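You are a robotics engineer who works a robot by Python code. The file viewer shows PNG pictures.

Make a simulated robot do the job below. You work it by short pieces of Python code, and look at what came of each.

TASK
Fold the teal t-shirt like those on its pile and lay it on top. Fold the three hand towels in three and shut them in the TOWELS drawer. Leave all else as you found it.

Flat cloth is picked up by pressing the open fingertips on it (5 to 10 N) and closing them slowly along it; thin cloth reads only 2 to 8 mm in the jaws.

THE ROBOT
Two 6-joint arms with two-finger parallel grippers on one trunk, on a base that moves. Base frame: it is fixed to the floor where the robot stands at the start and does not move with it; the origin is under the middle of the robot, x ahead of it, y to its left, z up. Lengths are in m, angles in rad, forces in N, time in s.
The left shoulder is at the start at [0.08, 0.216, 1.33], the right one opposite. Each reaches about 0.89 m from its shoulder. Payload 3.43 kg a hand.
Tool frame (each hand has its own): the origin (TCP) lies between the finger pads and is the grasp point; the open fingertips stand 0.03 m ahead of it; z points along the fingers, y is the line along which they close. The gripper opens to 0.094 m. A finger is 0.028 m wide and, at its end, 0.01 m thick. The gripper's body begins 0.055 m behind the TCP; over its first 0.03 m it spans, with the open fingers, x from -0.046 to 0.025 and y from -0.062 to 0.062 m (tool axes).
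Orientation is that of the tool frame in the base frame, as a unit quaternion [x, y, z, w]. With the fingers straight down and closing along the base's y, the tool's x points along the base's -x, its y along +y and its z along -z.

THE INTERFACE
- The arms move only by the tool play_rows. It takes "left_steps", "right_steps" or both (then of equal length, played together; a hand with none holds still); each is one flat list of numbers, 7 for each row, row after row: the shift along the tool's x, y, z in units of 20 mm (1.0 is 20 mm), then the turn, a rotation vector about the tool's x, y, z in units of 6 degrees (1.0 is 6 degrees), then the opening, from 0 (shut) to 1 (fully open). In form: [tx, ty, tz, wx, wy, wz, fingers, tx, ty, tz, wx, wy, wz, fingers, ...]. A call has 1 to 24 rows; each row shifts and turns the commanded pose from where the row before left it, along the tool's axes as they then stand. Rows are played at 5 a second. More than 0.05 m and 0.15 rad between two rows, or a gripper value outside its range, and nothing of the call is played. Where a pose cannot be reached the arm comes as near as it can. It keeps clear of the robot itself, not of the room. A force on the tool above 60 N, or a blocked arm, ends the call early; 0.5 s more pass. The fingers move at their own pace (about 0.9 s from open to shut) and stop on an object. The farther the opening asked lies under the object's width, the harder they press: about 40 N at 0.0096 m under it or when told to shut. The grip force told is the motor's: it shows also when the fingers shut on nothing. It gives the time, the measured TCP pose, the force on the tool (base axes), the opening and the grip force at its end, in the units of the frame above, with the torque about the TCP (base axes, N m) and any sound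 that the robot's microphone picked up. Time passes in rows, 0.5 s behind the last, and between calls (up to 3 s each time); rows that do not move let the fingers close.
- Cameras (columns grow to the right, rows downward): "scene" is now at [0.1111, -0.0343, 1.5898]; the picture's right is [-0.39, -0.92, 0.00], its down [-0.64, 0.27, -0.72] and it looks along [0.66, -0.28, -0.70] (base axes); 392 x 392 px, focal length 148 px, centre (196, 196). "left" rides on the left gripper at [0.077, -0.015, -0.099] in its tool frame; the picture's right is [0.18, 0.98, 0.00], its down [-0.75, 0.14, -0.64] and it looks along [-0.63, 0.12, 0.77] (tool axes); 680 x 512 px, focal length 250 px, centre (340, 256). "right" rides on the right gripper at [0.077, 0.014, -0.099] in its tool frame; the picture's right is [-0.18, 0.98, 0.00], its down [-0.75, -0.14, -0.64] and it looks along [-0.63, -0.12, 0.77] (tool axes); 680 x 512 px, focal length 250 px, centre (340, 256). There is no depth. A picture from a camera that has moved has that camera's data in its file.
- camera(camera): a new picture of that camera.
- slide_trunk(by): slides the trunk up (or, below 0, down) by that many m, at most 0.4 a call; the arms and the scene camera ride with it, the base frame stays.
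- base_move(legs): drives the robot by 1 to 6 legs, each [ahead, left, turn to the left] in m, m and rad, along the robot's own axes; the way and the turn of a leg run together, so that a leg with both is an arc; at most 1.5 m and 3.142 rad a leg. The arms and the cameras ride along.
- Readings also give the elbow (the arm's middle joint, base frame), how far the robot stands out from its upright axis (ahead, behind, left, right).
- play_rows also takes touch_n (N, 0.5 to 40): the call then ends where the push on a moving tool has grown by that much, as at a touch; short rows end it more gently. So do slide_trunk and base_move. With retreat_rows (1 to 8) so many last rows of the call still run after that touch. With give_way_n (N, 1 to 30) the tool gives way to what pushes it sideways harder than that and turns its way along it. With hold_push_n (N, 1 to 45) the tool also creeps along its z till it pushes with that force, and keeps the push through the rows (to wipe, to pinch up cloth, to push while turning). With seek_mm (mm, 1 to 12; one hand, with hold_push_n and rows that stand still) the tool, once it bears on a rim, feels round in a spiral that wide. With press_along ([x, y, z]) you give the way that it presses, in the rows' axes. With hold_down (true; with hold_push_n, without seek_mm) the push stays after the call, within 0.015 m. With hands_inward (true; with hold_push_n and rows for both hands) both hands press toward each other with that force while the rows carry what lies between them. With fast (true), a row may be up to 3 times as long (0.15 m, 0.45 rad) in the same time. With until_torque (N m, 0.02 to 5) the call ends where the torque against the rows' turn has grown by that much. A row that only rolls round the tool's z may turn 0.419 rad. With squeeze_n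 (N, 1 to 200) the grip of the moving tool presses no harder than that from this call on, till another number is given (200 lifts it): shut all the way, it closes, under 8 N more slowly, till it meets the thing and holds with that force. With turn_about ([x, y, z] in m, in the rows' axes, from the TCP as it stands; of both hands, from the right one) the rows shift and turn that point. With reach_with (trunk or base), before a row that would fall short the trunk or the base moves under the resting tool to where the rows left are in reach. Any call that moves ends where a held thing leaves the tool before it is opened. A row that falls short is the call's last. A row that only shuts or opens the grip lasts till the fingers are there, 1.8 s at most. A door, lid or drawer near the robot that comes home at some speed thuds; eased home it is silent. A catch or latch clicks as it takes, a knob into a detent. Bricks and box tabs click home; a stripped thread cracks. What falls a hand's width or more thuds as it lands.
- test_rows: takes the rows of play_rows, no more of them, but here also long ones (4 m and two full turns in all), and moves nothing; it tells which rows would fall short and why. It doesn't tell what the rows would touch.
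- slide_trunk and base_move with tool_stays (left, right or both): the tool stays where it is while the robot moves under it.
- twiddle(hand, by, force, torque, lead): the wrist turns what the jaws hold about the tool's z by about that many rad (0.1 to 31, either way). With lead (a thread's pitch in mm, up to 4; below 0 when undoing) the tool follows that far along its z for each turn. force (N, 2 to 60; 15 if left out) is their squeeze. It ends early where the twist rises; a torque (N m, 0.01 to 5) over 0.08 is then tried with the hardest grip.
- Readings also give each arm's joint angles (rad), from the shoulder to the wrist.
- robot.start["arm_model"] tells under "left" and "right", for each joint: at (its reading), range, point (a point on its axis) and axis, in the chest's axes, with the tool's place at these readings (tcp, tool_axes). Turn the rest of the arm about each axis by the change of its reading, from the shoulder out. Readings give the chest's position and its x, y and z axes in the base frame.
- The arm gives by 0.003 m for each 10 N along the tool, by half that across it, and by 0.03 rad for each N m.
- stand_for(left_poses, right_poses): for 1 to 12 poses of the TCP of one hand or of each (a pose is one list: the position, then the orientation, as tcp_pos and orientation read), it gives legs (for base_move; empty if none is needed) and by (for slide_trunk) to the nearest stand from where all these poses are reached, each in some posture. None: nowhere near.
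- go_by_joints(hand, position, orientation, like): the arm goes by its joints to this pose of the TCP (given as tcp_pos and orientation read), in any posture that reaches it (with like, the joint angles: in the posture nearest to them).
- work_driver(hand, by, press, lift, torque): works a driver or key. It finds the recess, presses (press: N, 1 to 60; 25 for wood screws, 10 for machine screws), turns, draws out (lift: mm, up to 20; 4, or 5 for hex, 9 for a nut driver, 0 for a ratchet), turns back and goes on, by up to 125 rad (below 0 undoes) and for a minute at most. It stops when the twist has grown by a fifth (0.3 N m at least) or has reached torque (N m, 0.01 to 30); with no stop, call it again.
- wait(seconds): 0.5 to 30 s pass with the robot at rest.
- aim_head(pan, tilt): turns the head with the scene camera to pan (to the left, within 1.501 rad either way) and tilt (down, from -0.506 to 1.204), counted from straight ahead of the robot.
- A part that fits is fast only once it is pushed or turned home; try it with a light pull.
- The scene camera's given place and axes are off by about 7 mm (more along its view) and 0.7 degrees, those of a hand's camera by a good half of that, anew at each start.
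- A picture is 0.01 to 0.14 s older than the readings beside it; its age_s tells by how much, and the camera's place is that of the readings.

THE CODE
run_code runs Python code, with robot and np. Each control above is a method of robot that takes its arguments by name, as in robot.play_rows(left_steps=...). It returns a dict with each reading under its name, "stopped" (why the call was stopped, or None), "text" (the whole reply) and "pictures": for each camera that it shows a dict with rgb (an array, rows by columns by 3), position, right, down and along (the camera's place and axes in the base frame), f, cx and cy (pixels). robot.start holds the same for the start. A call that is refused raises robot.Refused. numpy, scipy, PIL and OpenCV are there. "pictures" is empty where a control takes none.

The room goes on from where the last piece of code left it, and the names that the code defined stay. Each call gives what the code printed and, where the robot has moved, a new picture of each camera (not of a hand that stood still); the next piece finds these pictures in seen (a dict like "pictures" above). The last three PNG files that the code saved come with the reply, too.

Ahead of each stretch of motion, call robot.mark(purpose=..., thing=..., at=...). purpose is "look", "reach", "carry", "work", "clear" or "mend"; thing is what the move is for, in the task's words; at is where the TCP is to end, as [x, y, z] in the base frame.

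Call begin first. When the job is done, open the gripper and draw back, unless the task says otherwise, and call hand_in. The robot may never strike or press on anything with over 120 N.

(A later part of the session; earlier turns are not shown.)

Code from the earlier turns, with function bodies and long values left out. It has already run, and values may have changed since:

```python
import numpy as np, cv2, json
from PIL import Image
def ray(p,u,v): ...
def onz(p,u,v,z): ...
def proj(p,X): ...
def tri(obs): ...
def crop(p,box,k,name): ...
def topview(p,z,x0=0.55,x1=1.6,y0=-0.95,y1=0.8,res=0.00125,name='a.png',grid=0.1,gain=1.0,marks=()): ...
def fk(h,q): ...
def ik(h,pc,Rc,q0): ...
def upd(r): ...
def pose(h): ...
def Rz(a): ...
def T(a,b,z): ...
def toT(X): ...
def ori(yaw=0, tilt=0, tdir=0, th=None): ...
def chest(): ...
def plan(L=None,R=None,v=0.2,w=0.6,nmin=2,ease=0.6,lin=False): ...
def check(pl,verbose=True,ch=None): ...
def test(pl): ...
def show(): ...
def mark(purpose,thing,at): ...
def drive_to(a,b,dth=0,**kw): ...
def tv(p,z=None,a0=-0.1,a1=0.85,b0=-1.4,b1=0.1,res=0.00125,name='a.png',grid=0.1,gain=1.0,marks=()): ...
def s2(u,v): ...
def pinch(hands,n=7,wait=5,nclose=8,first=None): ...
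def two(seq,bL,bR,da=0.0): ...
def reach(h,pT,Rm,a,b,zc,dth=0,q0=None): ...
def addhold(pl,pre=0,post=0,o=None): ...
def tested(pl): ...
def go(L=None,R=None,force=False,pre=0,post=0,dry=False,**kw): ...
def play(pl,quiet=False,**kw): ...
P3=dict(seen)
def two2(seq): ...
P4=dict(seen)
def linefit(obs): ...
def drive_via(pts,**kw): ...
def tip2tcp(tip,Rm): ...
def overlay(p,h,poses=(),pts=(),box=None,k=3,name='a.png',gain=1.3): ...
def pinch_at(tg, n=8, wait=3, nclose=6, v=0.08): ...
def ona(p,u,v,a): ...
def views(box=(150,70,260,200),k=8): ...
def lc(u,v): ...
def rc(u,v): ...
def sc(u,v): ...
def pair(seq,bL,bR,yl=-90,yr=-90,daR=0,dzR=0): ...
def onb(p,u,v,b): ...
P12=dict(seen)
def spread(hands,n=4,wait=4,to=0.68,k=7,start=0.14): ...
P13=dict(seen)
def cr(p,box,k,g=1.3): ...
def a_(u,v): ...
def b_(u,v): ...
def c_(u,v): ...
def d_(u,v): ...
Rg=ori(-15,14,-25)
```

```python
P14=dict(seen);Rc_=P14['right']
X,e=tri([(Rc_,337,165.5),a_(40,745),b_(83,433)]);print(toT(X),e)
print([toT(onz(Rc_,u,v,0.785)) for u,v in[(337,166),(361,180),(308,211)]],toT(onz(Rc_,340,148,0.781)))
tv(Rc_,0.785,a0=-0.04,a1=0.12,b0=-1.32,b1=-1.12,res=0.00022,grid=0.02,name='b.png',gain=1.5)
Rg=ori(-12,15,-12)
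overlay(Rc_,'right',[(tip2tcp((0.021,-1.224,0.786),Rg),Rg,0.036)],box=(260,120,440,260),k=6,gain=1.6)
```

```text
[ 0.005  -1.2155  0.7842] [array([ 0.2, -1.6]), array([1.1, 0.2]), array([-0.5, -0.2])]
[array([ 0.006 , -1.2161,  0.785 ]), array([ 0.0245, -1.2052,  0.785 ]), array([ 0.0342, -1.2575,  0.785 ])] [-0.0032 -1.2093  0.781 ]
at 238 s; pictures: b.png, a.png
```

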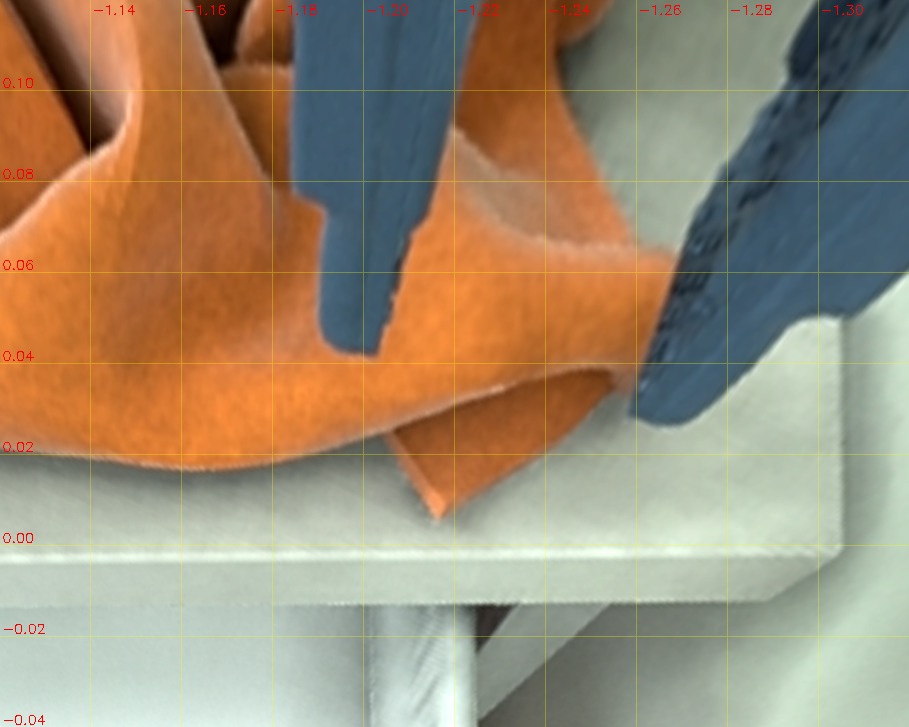

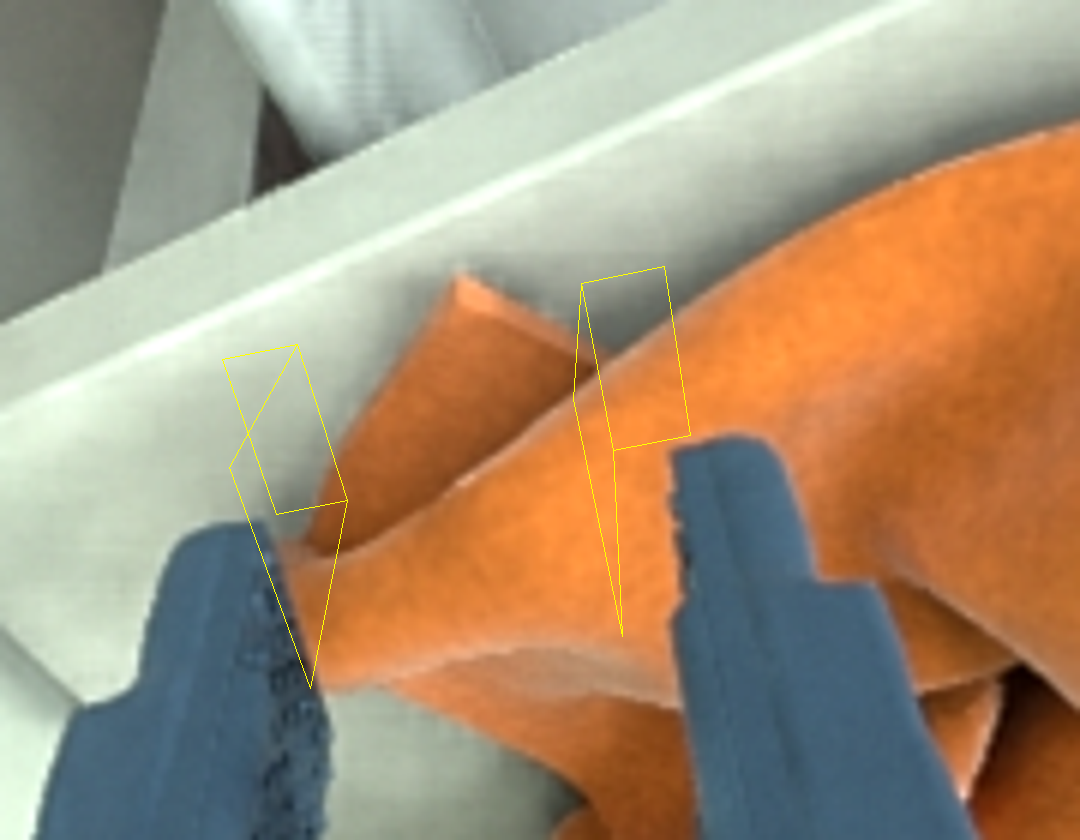

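```python
Rg=ori(-14,5,-14)
mark('reach','orange hand towel',tip2tcp((0.024,-1.2225,0.786),Rg))
r=go(R=[(tip2tcp((0.005,-1.217,0.80),Rg),Rg,0.31),(tip2tcp((0.010,-1.219,0.7895),Rg),Rg,0.31),(tip2tcp((0.025,-1.2225,0.789),Rg),Rg,0.31)],v=0.06,w=0.3)
```

```text
right rows 8 maxerr 0.0000 [] elbow zmin 0.935 maxdq 0.05 qend [ 1.2   0.44  0.    1.49  0.07 -1.87 -0.93]
left T [ 0.2601 -0.3394  0.9395] F [0.7, -0.7, -0.1] w 0.0638 g 0.0
right T [ 0.0227 -1.2209  0.82  ] F [-2.4, -0.1, 1.3] w 0.0288 g 0.0
at 240 s; pictures: scene, right
```

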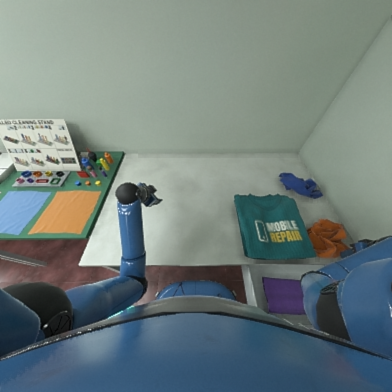

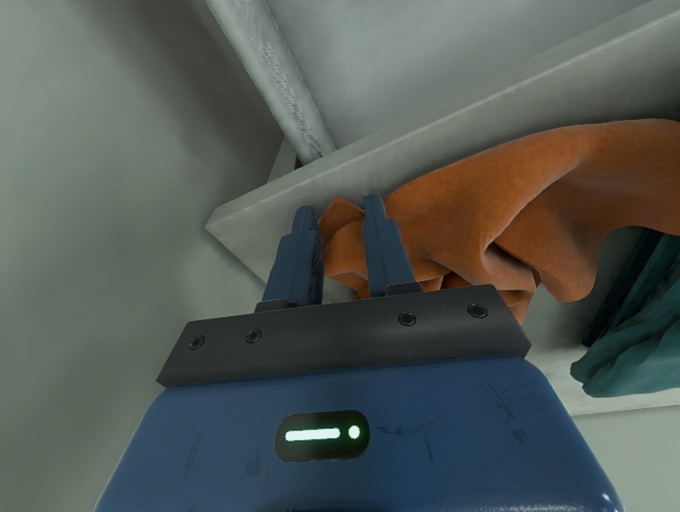

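```python
p,Rm=pose('right')
overlay(seen['right'],'right',[(p+Rm[:,2]*0.006,Rm,0.0288)],box=(270,160,430,290),k=7,gain=1.8)
print([toT(onz(seen['right'],u,v,0.785)) for u,v in[(337,196),(362,209),(319,222),(340,228)]])
```

```text
[array([ 0.0136, -1.2172,  0.785 ]), array([ 0.0282, -1.2073,  0.785 ]), array([ 0.0258, -1.2354,  0.785 ]), array([ 0.0359, -1.2254,  0.785 ])]
at 240 s; pictures: a.png
```

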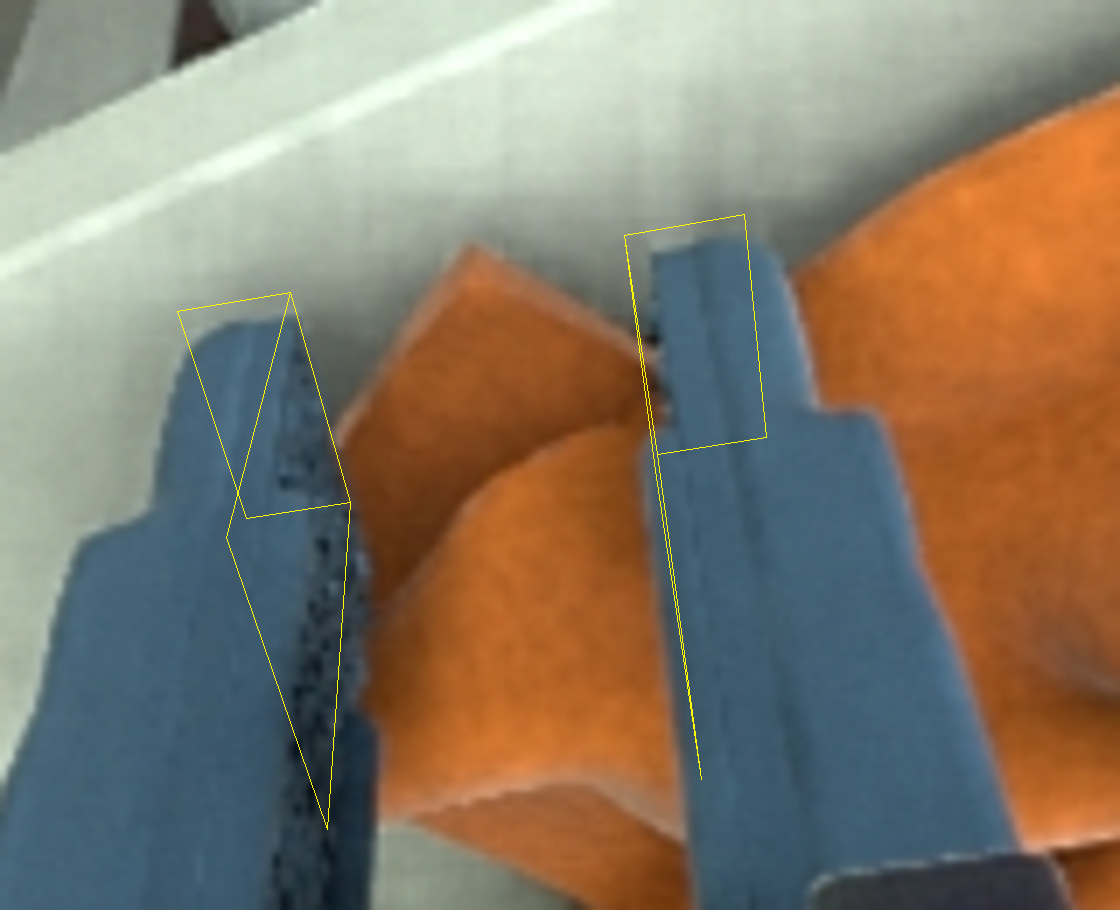

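```python
mark('work','orange hand towel',tip2tcp((0.029,-1.2235,0.784),Rg))
r=pinch_at({'right':(tip2tcp((0.029,-1.2225,0.787),Rg),Rg)},n=8,wait=3,nclose=5)
crop(robot.camera(camera='right')['pictures']['right'],(270,160,430,290),7,'a.png')
```

```text
left T [ 0.2597 -0.3382  0.9396] F [0.6, -0.7, -0.1] w 0.0638 g 0.0
right T [ 0.0275 -1.2215  0.8162] F [-4.0, 2.0, 8.0] w 0.0081 g 8.3
at 248 s; pictures: scene, right, a.png
```

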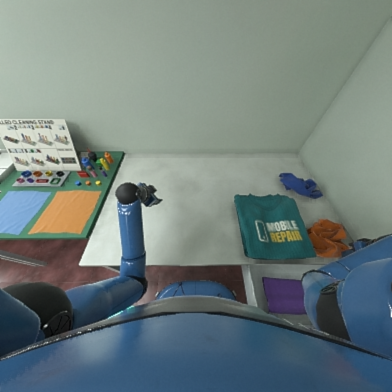

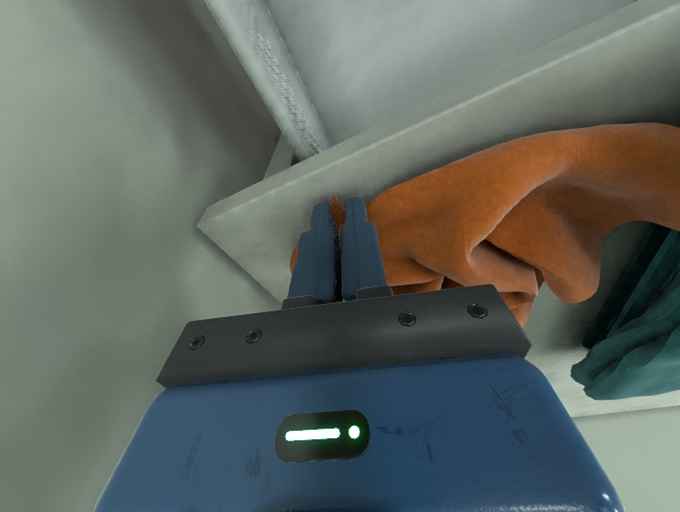

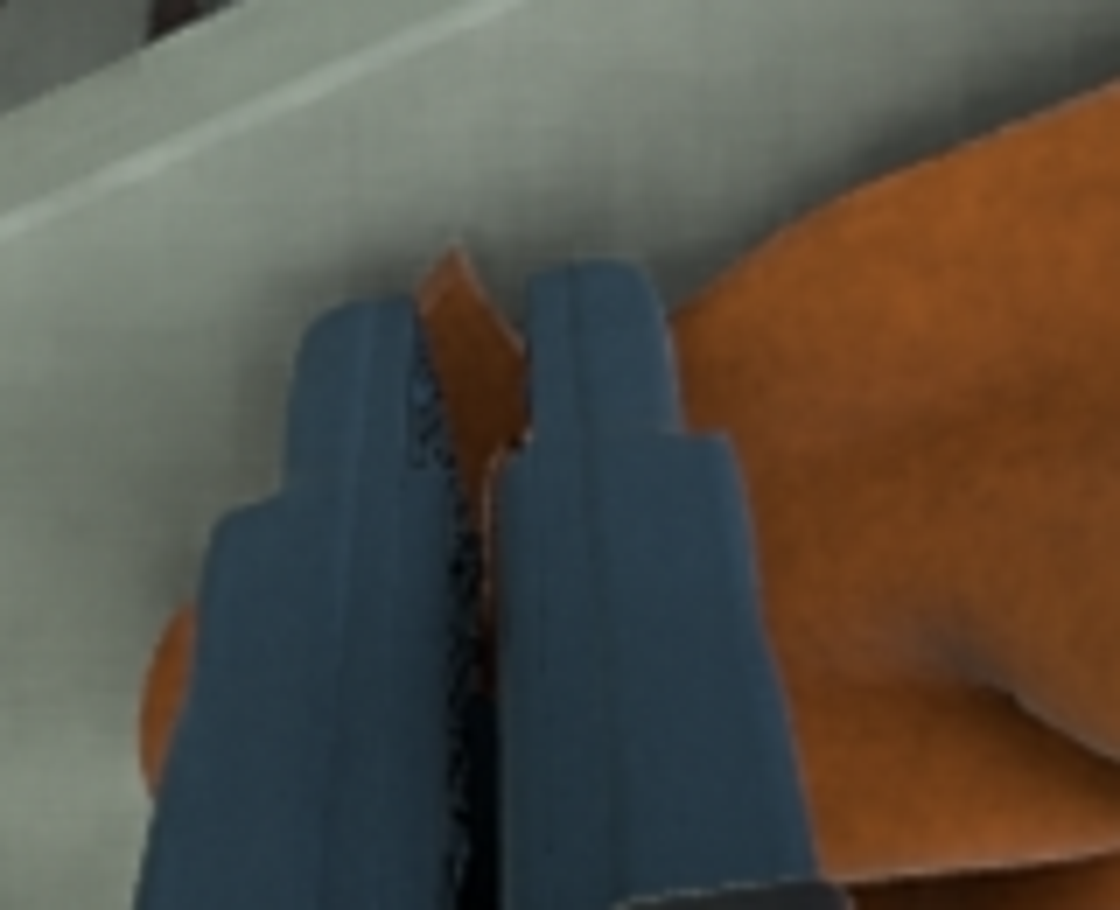

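```python
show()
mark('carry','orange hand towel',T(0.075,-1.19,0.94))
r=go(R=[(T(0.032,-1.219,0.86),ori(-14,12,-35),0),(T(0.075,-1.19,0.94),ori(-14,27,-48),0)],v=0.1,pre=2)
if r:
    S=robot.camera(camera='scene')['pictures']['scene'];crop(S,(270,170,392,290),8,'a.png')
```

```text
left T [ 0.2597 -0.3382  0.9396] F [0.6, -0.7, -0.1] w 0.0638 g 0.0
right T [ 0.0275 -1.2215  0.8162] F [-4.0, 2.0, 8.0] w 0.0081 g 8.3
right rows 10 maxerr 0.0000 [] elbow zmin 0.932 maxdq 0.08 qend [ 1.1   0.35  0.    1.98  0.12 -1.87 -0.79]
left T [ 0.2602 -0.3394  0.9396] F [1.1, -0.8, -0.7] w 0.0638 g 0.0
right T [ 0.0754 -1.1903  0.9355] F [-2.8, 0.6, -1.6] w 0.0035 g 39.8
at 251 s; pictures: scene, right, a.png
```

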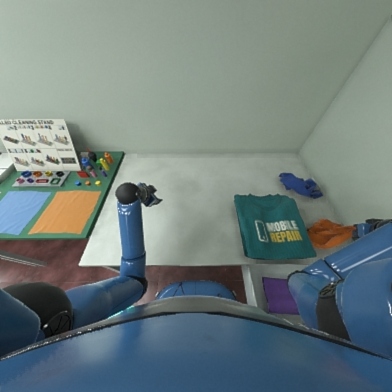

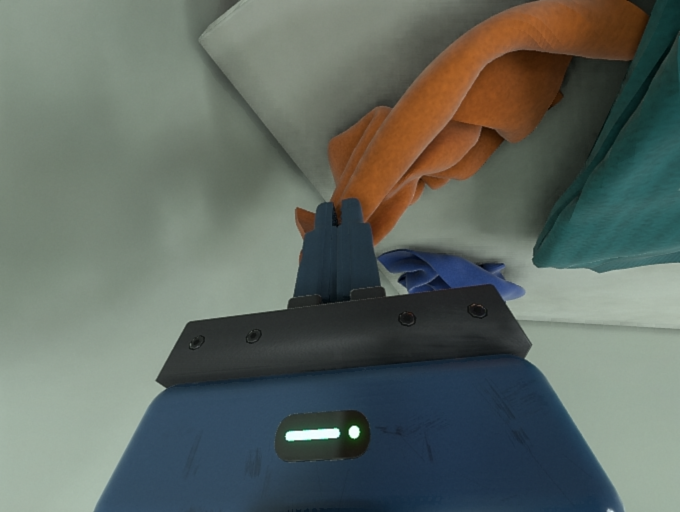

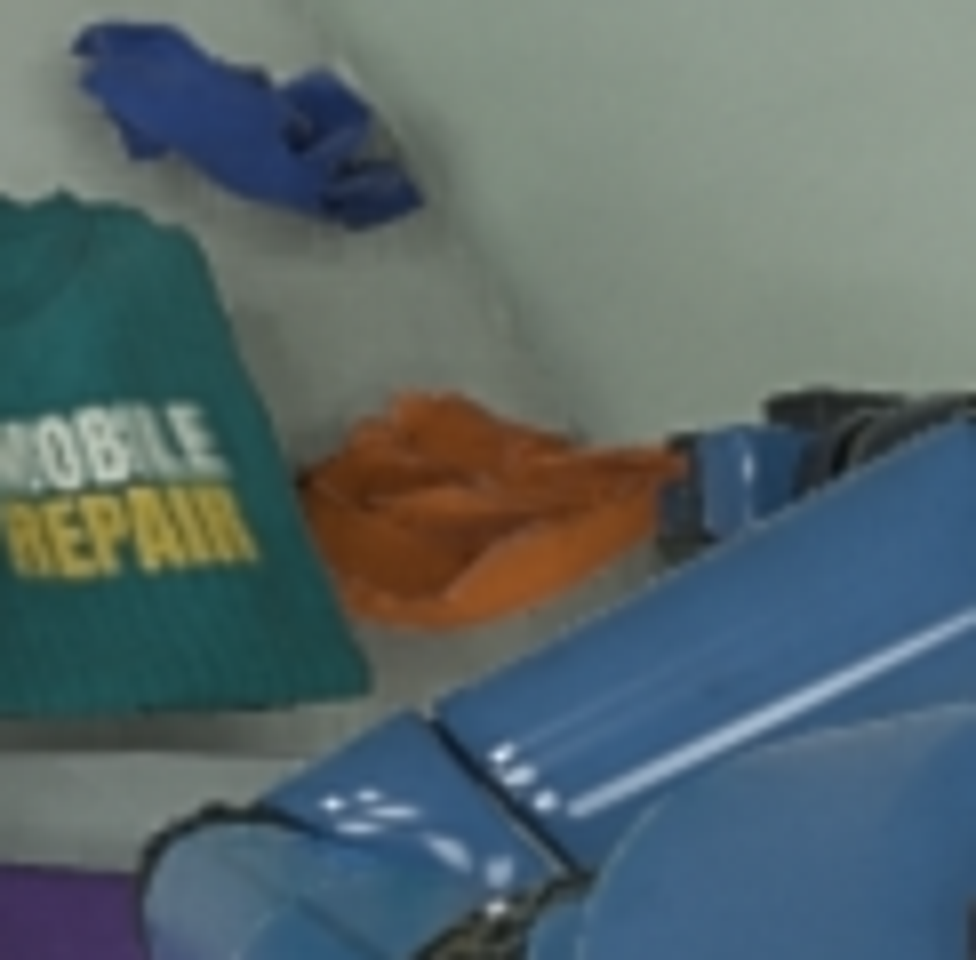

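```python
mark('carry','orange hand towel',T(0.39,-0.60,1.33))
r=go(R=[(T(0.15,-1.17,1.12),ori(-20,50,-48),0),(T(0.22,-1.13,1.31),ori(-25,72,-40),0),(T(0.35,-0.88,1.36),ori(-10,76,-10),0),(T(0.39,-0.60,1.33),ori(15,72,15),0)],v=0.2,w=0.55)
if r:
    upd(robot.wait(seconds=1.0));P15=views((150,50,270,200),7)
```

```text
right rows 27 maxerr 0.0000 [] elbow zmin 0.931 maxdq 0.09 qend [-0.26  0.96  0.    2.06 -0.   -1.77  0.  ]
left T [ 0.2603 -0.3393  0.9395] F [1.3, -1.0, 0.2] w 0.0638 g 0.1
right T [ 0.3903 -0.5996  1.3286] F [-3.6, -1.1, -4.0] w 0.0033 g 39.3
at 259 s; pictures: scene, right, a.png
```

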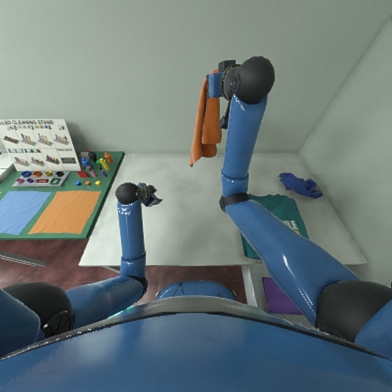

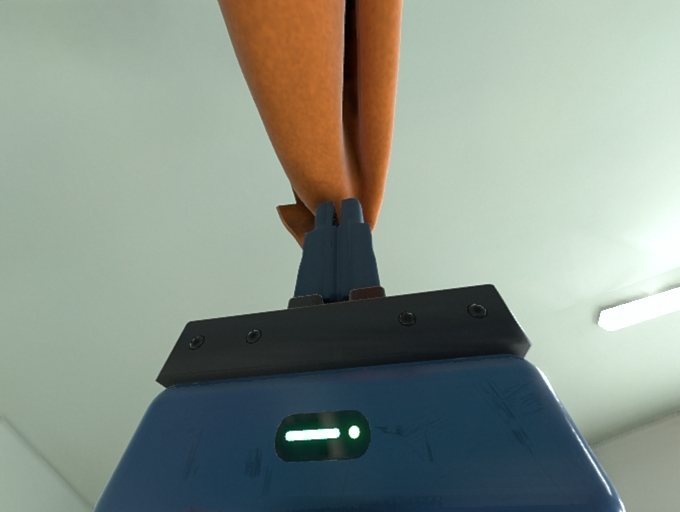

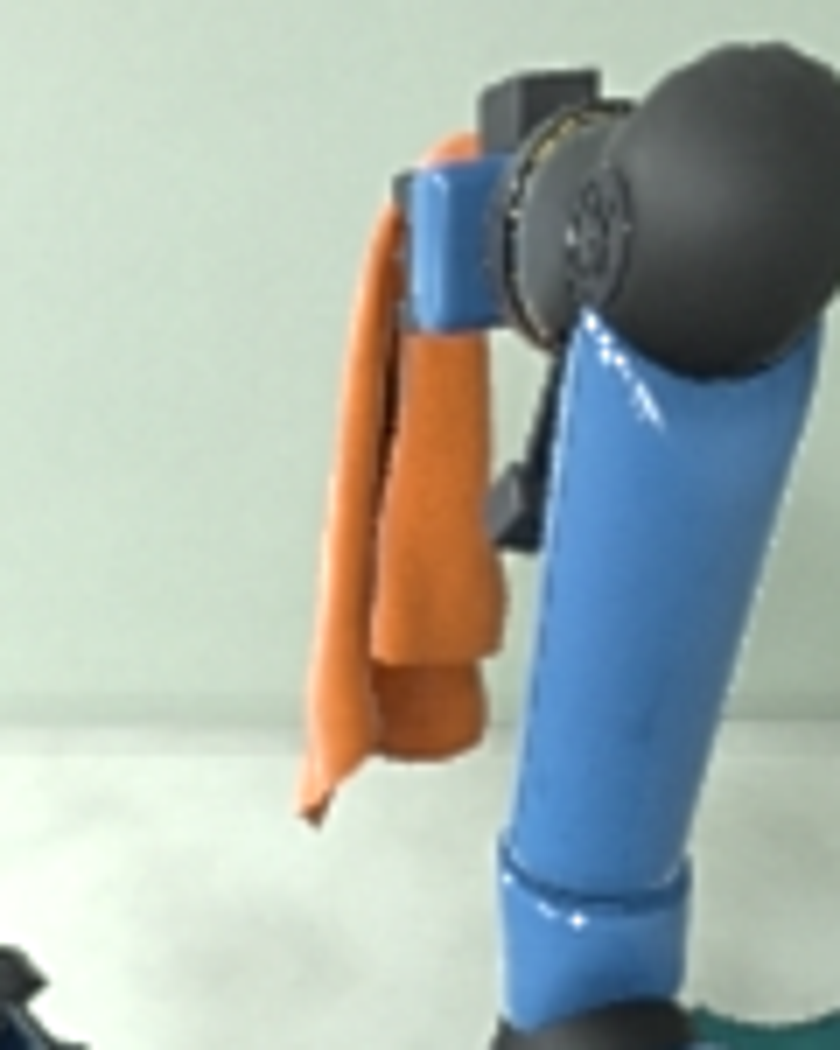

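```python
print(ona(P15['scene'],150+313/7,50+826/7,0.43),ona(P15['scene'],150+380/7,50+660/7,0.40))
mark('reach','orange hand towel',T(0.31,-0.40,0.99))
r=go(L=[(T(0.31,-0.40,0.99),ori(-48,72,-48),0.68)],v=0.15)
P16=views((170,100,240,180),11)
Image.fromarray(P16['left']['rgb']).crop((200,0,480,300)).resize((980,1050),Image.BICUBIC).rotate(180).save('b.png')
```

```text
[ 0.43   -0.5282  0.9528] [ 0.4    -0.5708  1.1197]
left rows 10 maxerr 0.0000 [] elbow zmin 0.904 maxdq 0.12 qend [ 0.18  0.12  0.    2.05  0.99 -1.33 -0.81]
left T [ 0.3102 -0.3996  0.9901] F [0.9, 0.5, -0.5] w 0.0638 g 0.0
right T [ 0.3897 -0.5998  1.3291] F [-3.5, -1.2, -4.5] w 0.0033 g 39.7
at 262 s; pictures: scene, left, a.png, b.png
```

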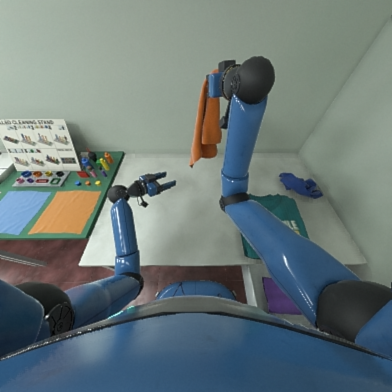

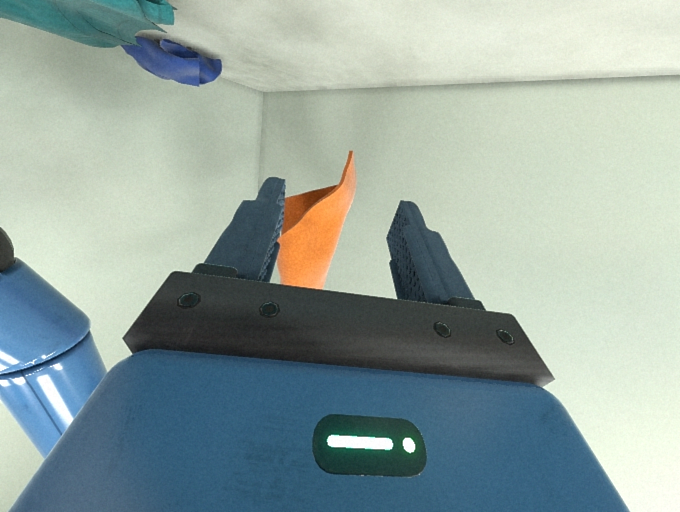

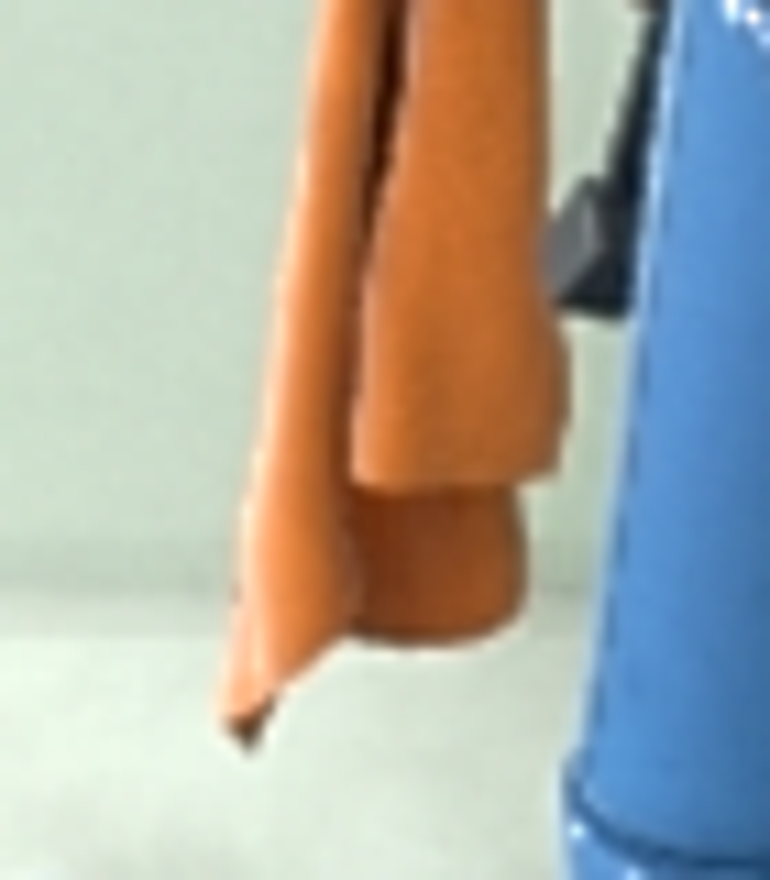

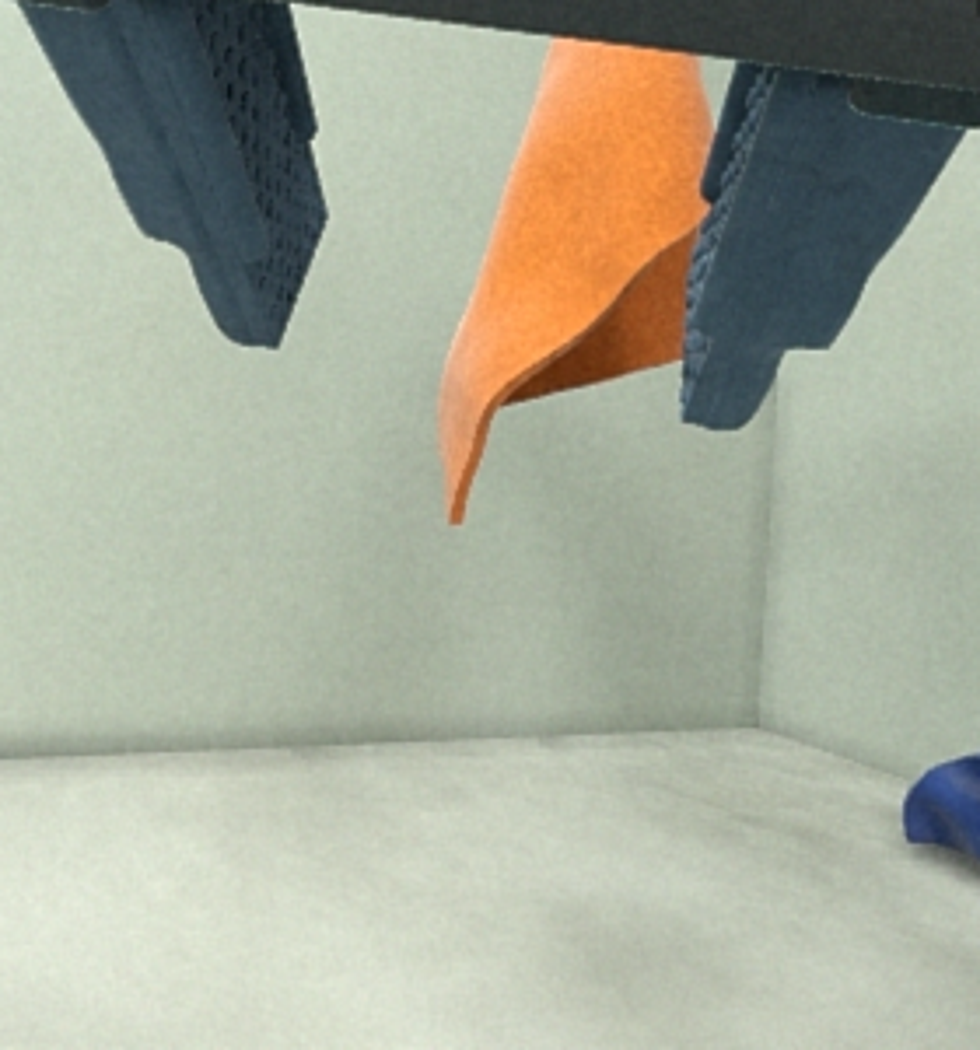

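```python
S,Lc=P16['scene'],P16['left']
def sc(u,v): return (S,170+u/11,100+v/11)
def lc(u,v): return (Lc,480-u/3.5,300-v/3.5)
p,Rm=pose('right');A=p+0.025*Rm[:,2];print('A',toT(A))
for k,o in {'C':[sc(247,750),lc(456,524)],'e1':[sc(222,725),lc(495,405)],'e2':[sc(345,640),lc(690,232)]}.items():
    X,e=tri(o);print(k,toT(X),e,round(np.linalg.norm(X-A),3))
Pr=robot.camera(camera='right')['pictures']['right']
cr(Pr,(250,150,410,280),7,1.3).save('a.png')
```

```text
A [ 0.4127 -0.5937  1.3214]
C [ 0.4359 -0.5178  0.9418] [array([0.4, 0.5]), array([2.1, 2.5])] 0.388
e1 [ 0.4165 -0.5072  0.9765] [array([0.4, 0.5]), array([2.2, 2.4])] 0.356
e2 [ 0.3924 -0.5622  1.0472] [array([0.4, 0.6]), array([2. , 1.9])] 0.277
at 264 s; pictures: a.png
```

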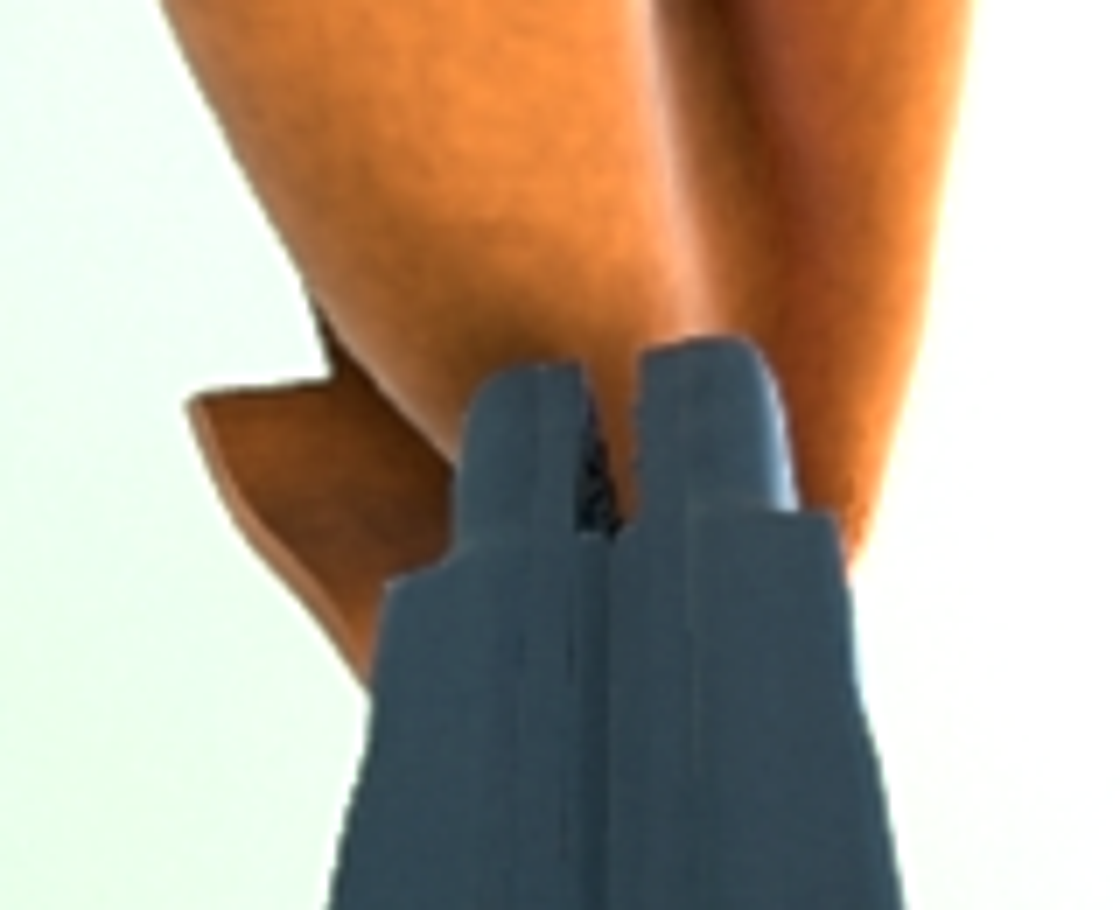

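```python
Rr=ori(15,85,15);dA=np.array([-0.03,0.0,0.12])
pR,RR=pose('right');tipA=toT(pR+0.03*RR[:,2])+dA
C=np.array([0.4359,-0.5178,0.9418])+dA
for el in(40,50,55):
    Rl=ori(-42,90+el,-42);G=T(*C)+np.array([0,0,0.004])
    print(el);go(L=[(G-0.07*Rl[:,2],Rl,0.62)],R=[(tip2tcp(tipA,Rr),Rr,0)],v=0.15,w=0.6,dry=True)
```

```text
40
left rows 11 maxerr 0.0000 [] elbow zmin 0.901 maxdq 0.24 qend [-0.13  0.21  0.    1.4   2.53 -0.86 -2.29]
right rows 11 maxerr 0.0000 [] elbow zmin 1.081 maxdq 0.02 qend [-0.28  1.14  0.    2.1  -0.03 -1.75 -0.  ]
50
left rows 13 maxerr 0.0000 [] elbow zmin 0.901 maxdq 0.22 qend [-0.17  0.32  0.    1.14  2.75 -1.1  -2.5 ]
right rows 13 maxerr 0.0000 [] elbow zmin 1.081 maxdq 0.02 qend [-0.28  1.14  0.    2.1  -0.03 -1.75 -0.  ]
55
left rows 13 maxerr 0.0000 [] elbow zmin 0.901 maxdq 0.23 qend [-0.2   0.39  0.    0.98  2.82 -1.24 -2.58]
right rows 13 maxerr 0.0000 [] elbow zmin 1.081 maxdq 0.02 qend [-0.28  1.14  0.    2.1  -0.03 -1.75 -0.  ]
at 264 s; pictures: scene
```

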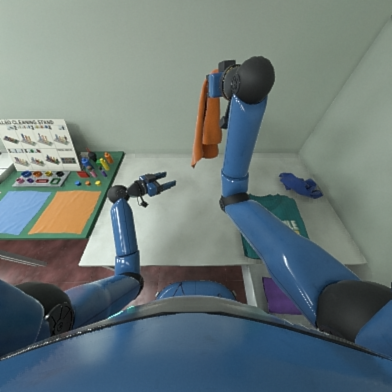

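```python
Rl=ori(-42,135,-42);G=T(*C)+np.array([0,0,0.004])
mark('reach','orange hand towel',G)
r=go(L=[(G-0.07*Rl[:,2],Rl,0.62)],R=[(tip2tcp(tipA,Rr),Rr,0)],v=0.12,w=0.5,post=3)
if r:
    P17=views((160,80,250,180),10)
    overlay(P17['left'],'left',[(G,Rl,0.058)],pts=[T(*C)],box=(220,40,480,300),k=4,gain=1.0,name='b.png')
```

```text
left rows 14 maxerr 0.0000 [] elbow zmin 0.901 maxdq 0.19 qend [-0.15  0.26  0.    1.28  2.65 -0.97 -2.41]
right rows 14 maxerr 0.0000 [] elbow zmin 1.081 maxdq 0.02 qend [-0.28  1.14  0.    2.1  -0.03 -1.75 -0.  ]
left T [ 0.3689 -0.485   1.0167] F [0.6, 1.7, 1.0] w 0.0579 g 0.0
right T [ 0.3589 -0.6008  1.4426] F [-3.5, -0.3, -4.6] w 0.0033 g 39.3
at 268 s; pictures: scene, right, left, a.png, b.png
```

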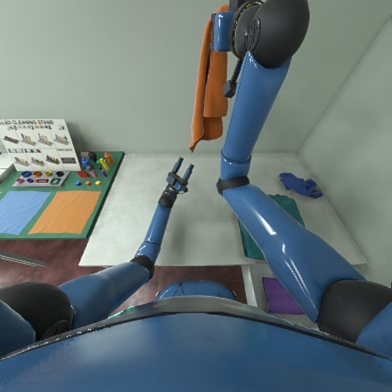

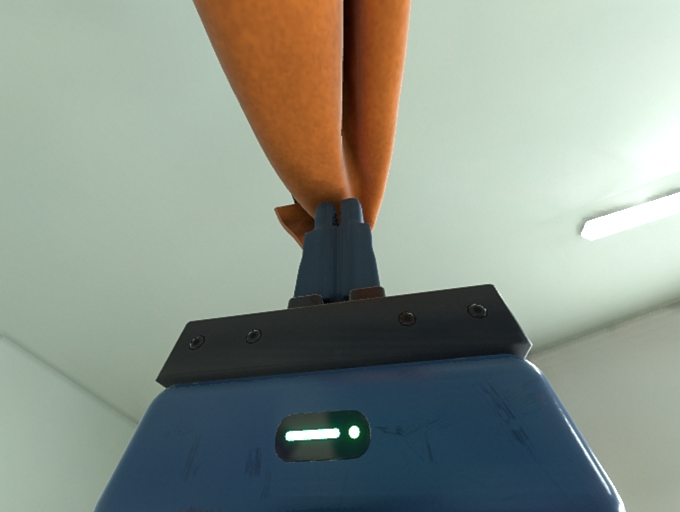

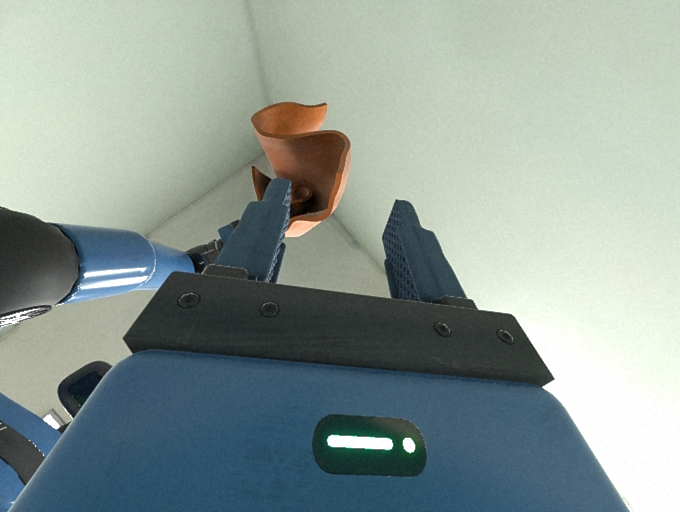

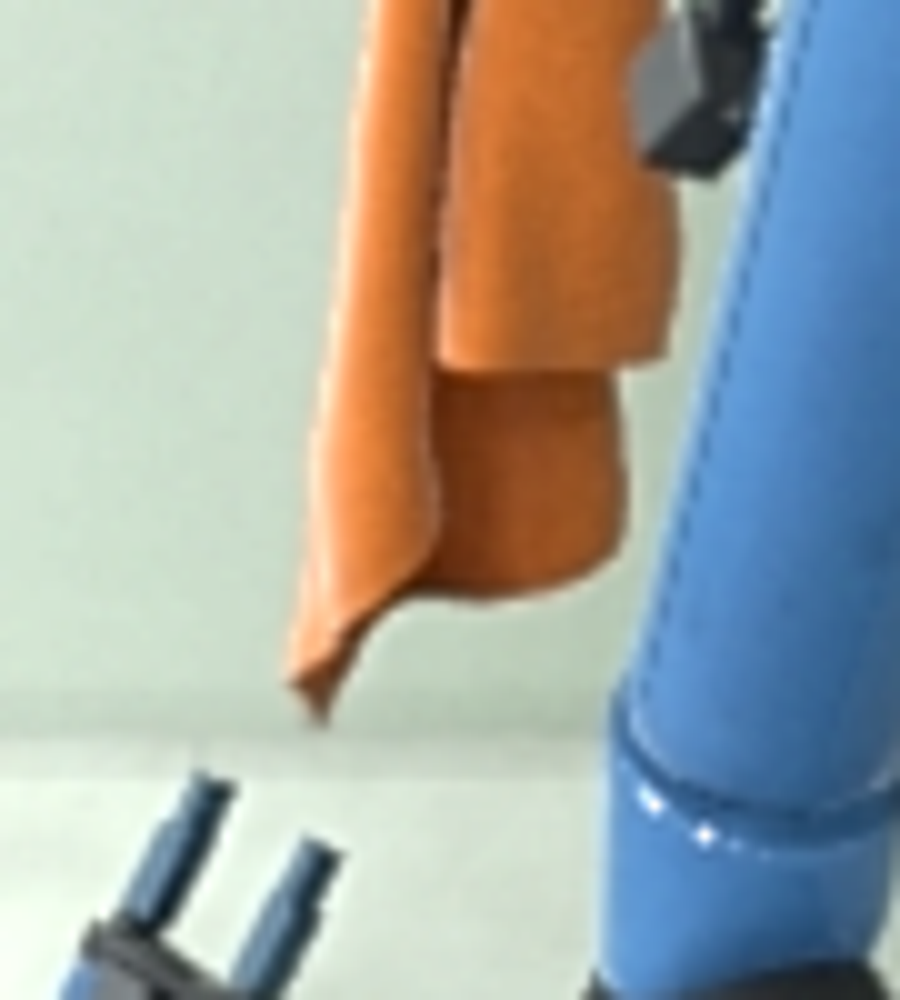

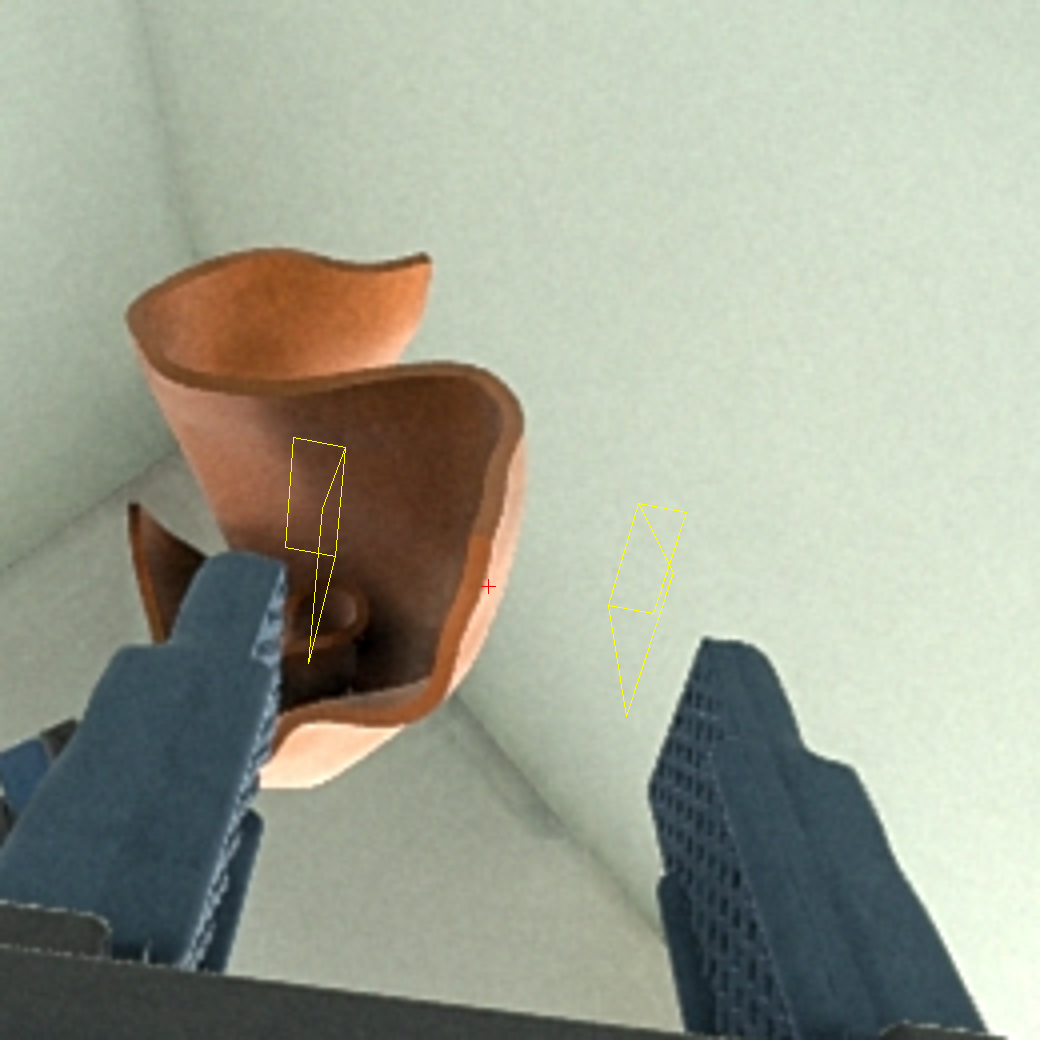

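```python
X,e=tri([(P17['scene'],191.9,152.8),(P17['left'],340,173.8)]);print(toT(X),e)
def grab(h,G,Rm,o=0.58,v=0.08,via=None):
    pl=plan(**{('L' if h=='left' else 'R'):(via or [])+[(G,Rm,o)]},v=v)
    if check(pl) and tested(pl):
        pl[h]['rows']=np.vstack([pl[h]['rows']]+[[0,0,0,0,0,0,x] for x in(o*0.66,o*0.33,0,0)])
        return play(pl)
# fingertip centre: 2 cm above the tip, 1 cm past the corner's middle line
d=Rl[:,2].copy();d[2]=0;d/=np.linalg.norm(d)
tip=X+np.array([0,0,0.024])+0.010*d
G=tip-0.03*Rl[:,2]
mark('reach','orange hand towel',G)
r=grab('left',G,Rl)
```

```text
[ 0.4119 -0.5211  1.0642] [array([1.1, 0.2]), array([4.9, 5.5])]
left rows 7 maxerr 0.0000 [] elbow zmin 0.919 maxdq 0.02 qend [-0.2   0.37  0.    1.28  2.64 -0.85 -2.4 ]
left T [ 0.4032 -0.5139  1.0676] F [1.0, 1.9, -1.2] w 0.0029 g 40.1
right T [ 0.3587 -0.6007  1.4426] F [-3.5, -0.3, -4.7] w 0.0033 g 38.6
at 272 s; pictures: scene, left
```

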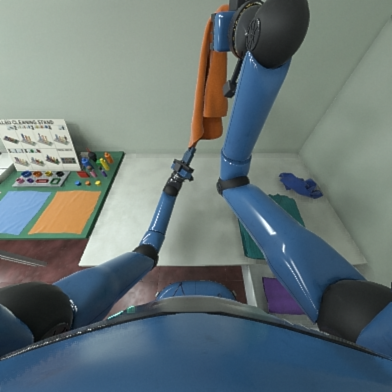

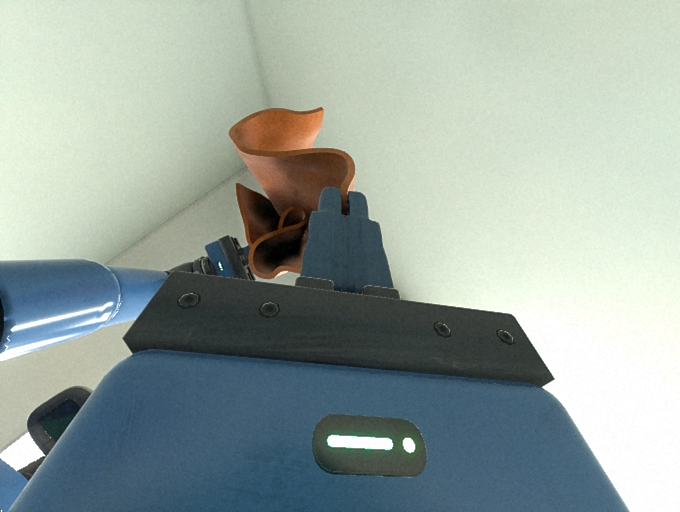

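```python
cr(seen['left'],(290,135,400,245),9,1.5).save('a.png')
cr(seen['scene'],(165,125,215,185),16,1.3).save('b.png')
pL,RL=pose('left')
print(RL.T@(X-pL))
X2,e=tri([(P17['left'],220+523/4,40+420/4),(seen['left'],354,166)]);print(toT(X2),RL.T@(X2-pL),e)
```

```text
[0.0104 0.0005 0.0056]
[ 0.4597 -0.5551  1.1203] [0.0122 0.008  0.0864] [array([-0.2,  0. ]), array([ 0.3, -0. ])]
at 272 s; pictures: a.png, b.png
```

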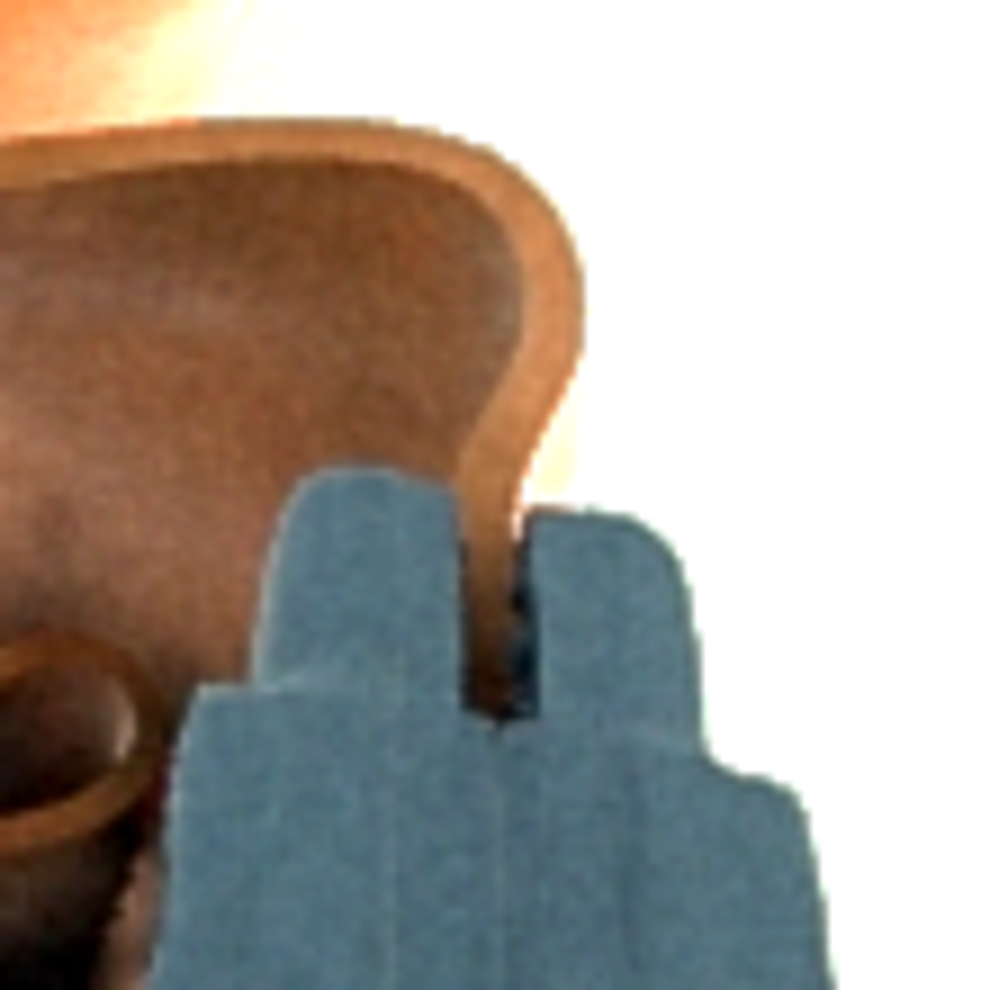

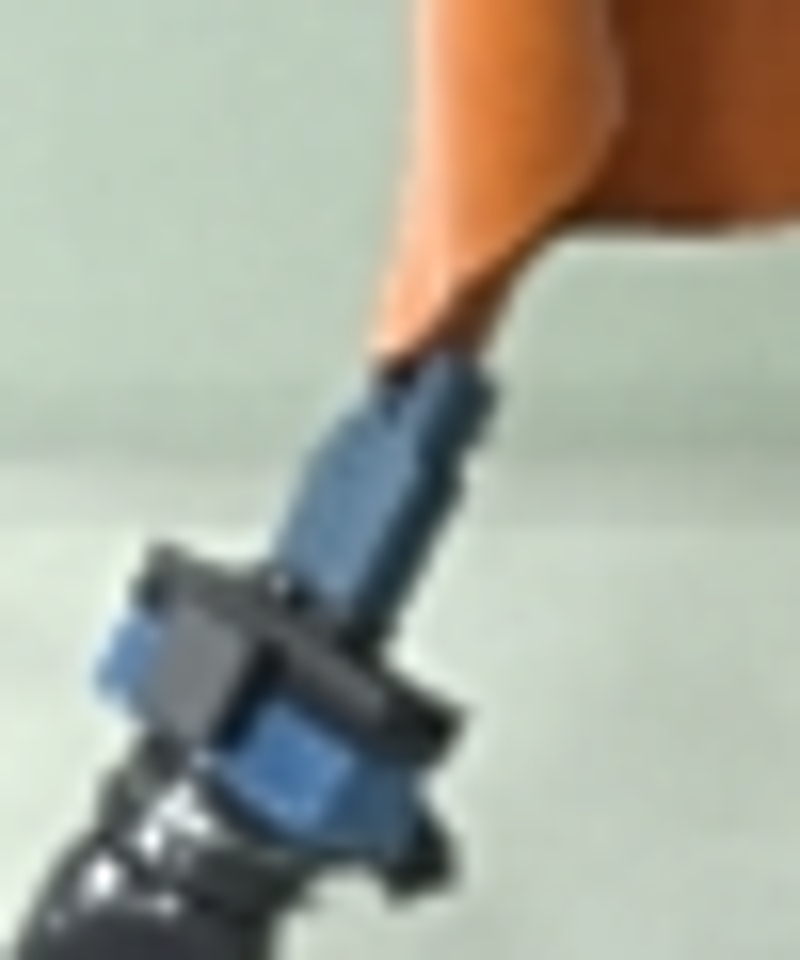

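```python
def wp(tip,yaw,tilt,tdir,o): 
    Rm=ori(yaw,tilt,tdir);return (tip2tcp(tip,Rm),Rm,o)
L=[wp((0.43,-0.49,1.16),-38,108,-38,0),wp((0.43,-0.465,1.25),-15,85,-28,0),wp((0.42,-0.46,1.32),35,68,-10,0)]
R=[wp((0.40,-0.67,1.36),18,78,18,0),wp((0.39,-0.72,1.23),25,72,25,0),wp((0.37,-0.70,1.09),40,72,40,0)]
mark('work','orange hand towel',L[-1][0])
r=go(L,R,v=0.14,w=0.6)
```

```text
left rows 18 maxerr 0.0000 [] elbow zmin 0.926 maxdq 0.43 qend [-0.26  1.    0.    2.03 -0.08 -1.85  0.79]
right rows 18 maxerr 0.0000 [] elbow zmin 0.934 maxdq 0.08 qend [ 0.24  0.36  0.    2.12  0.88 -1.47 -0.52]
left T [ 0.3922 -0.4543  1.3304] F [1.9, -1.0, -1.4] w 0.0026 g 40.1
right T [ 0.348  -0.7181  1.0989] F [-4.5, 0.7, -1.4] w 0.0033 g 38.7
at 276 s; pictures: scene, right, left
```

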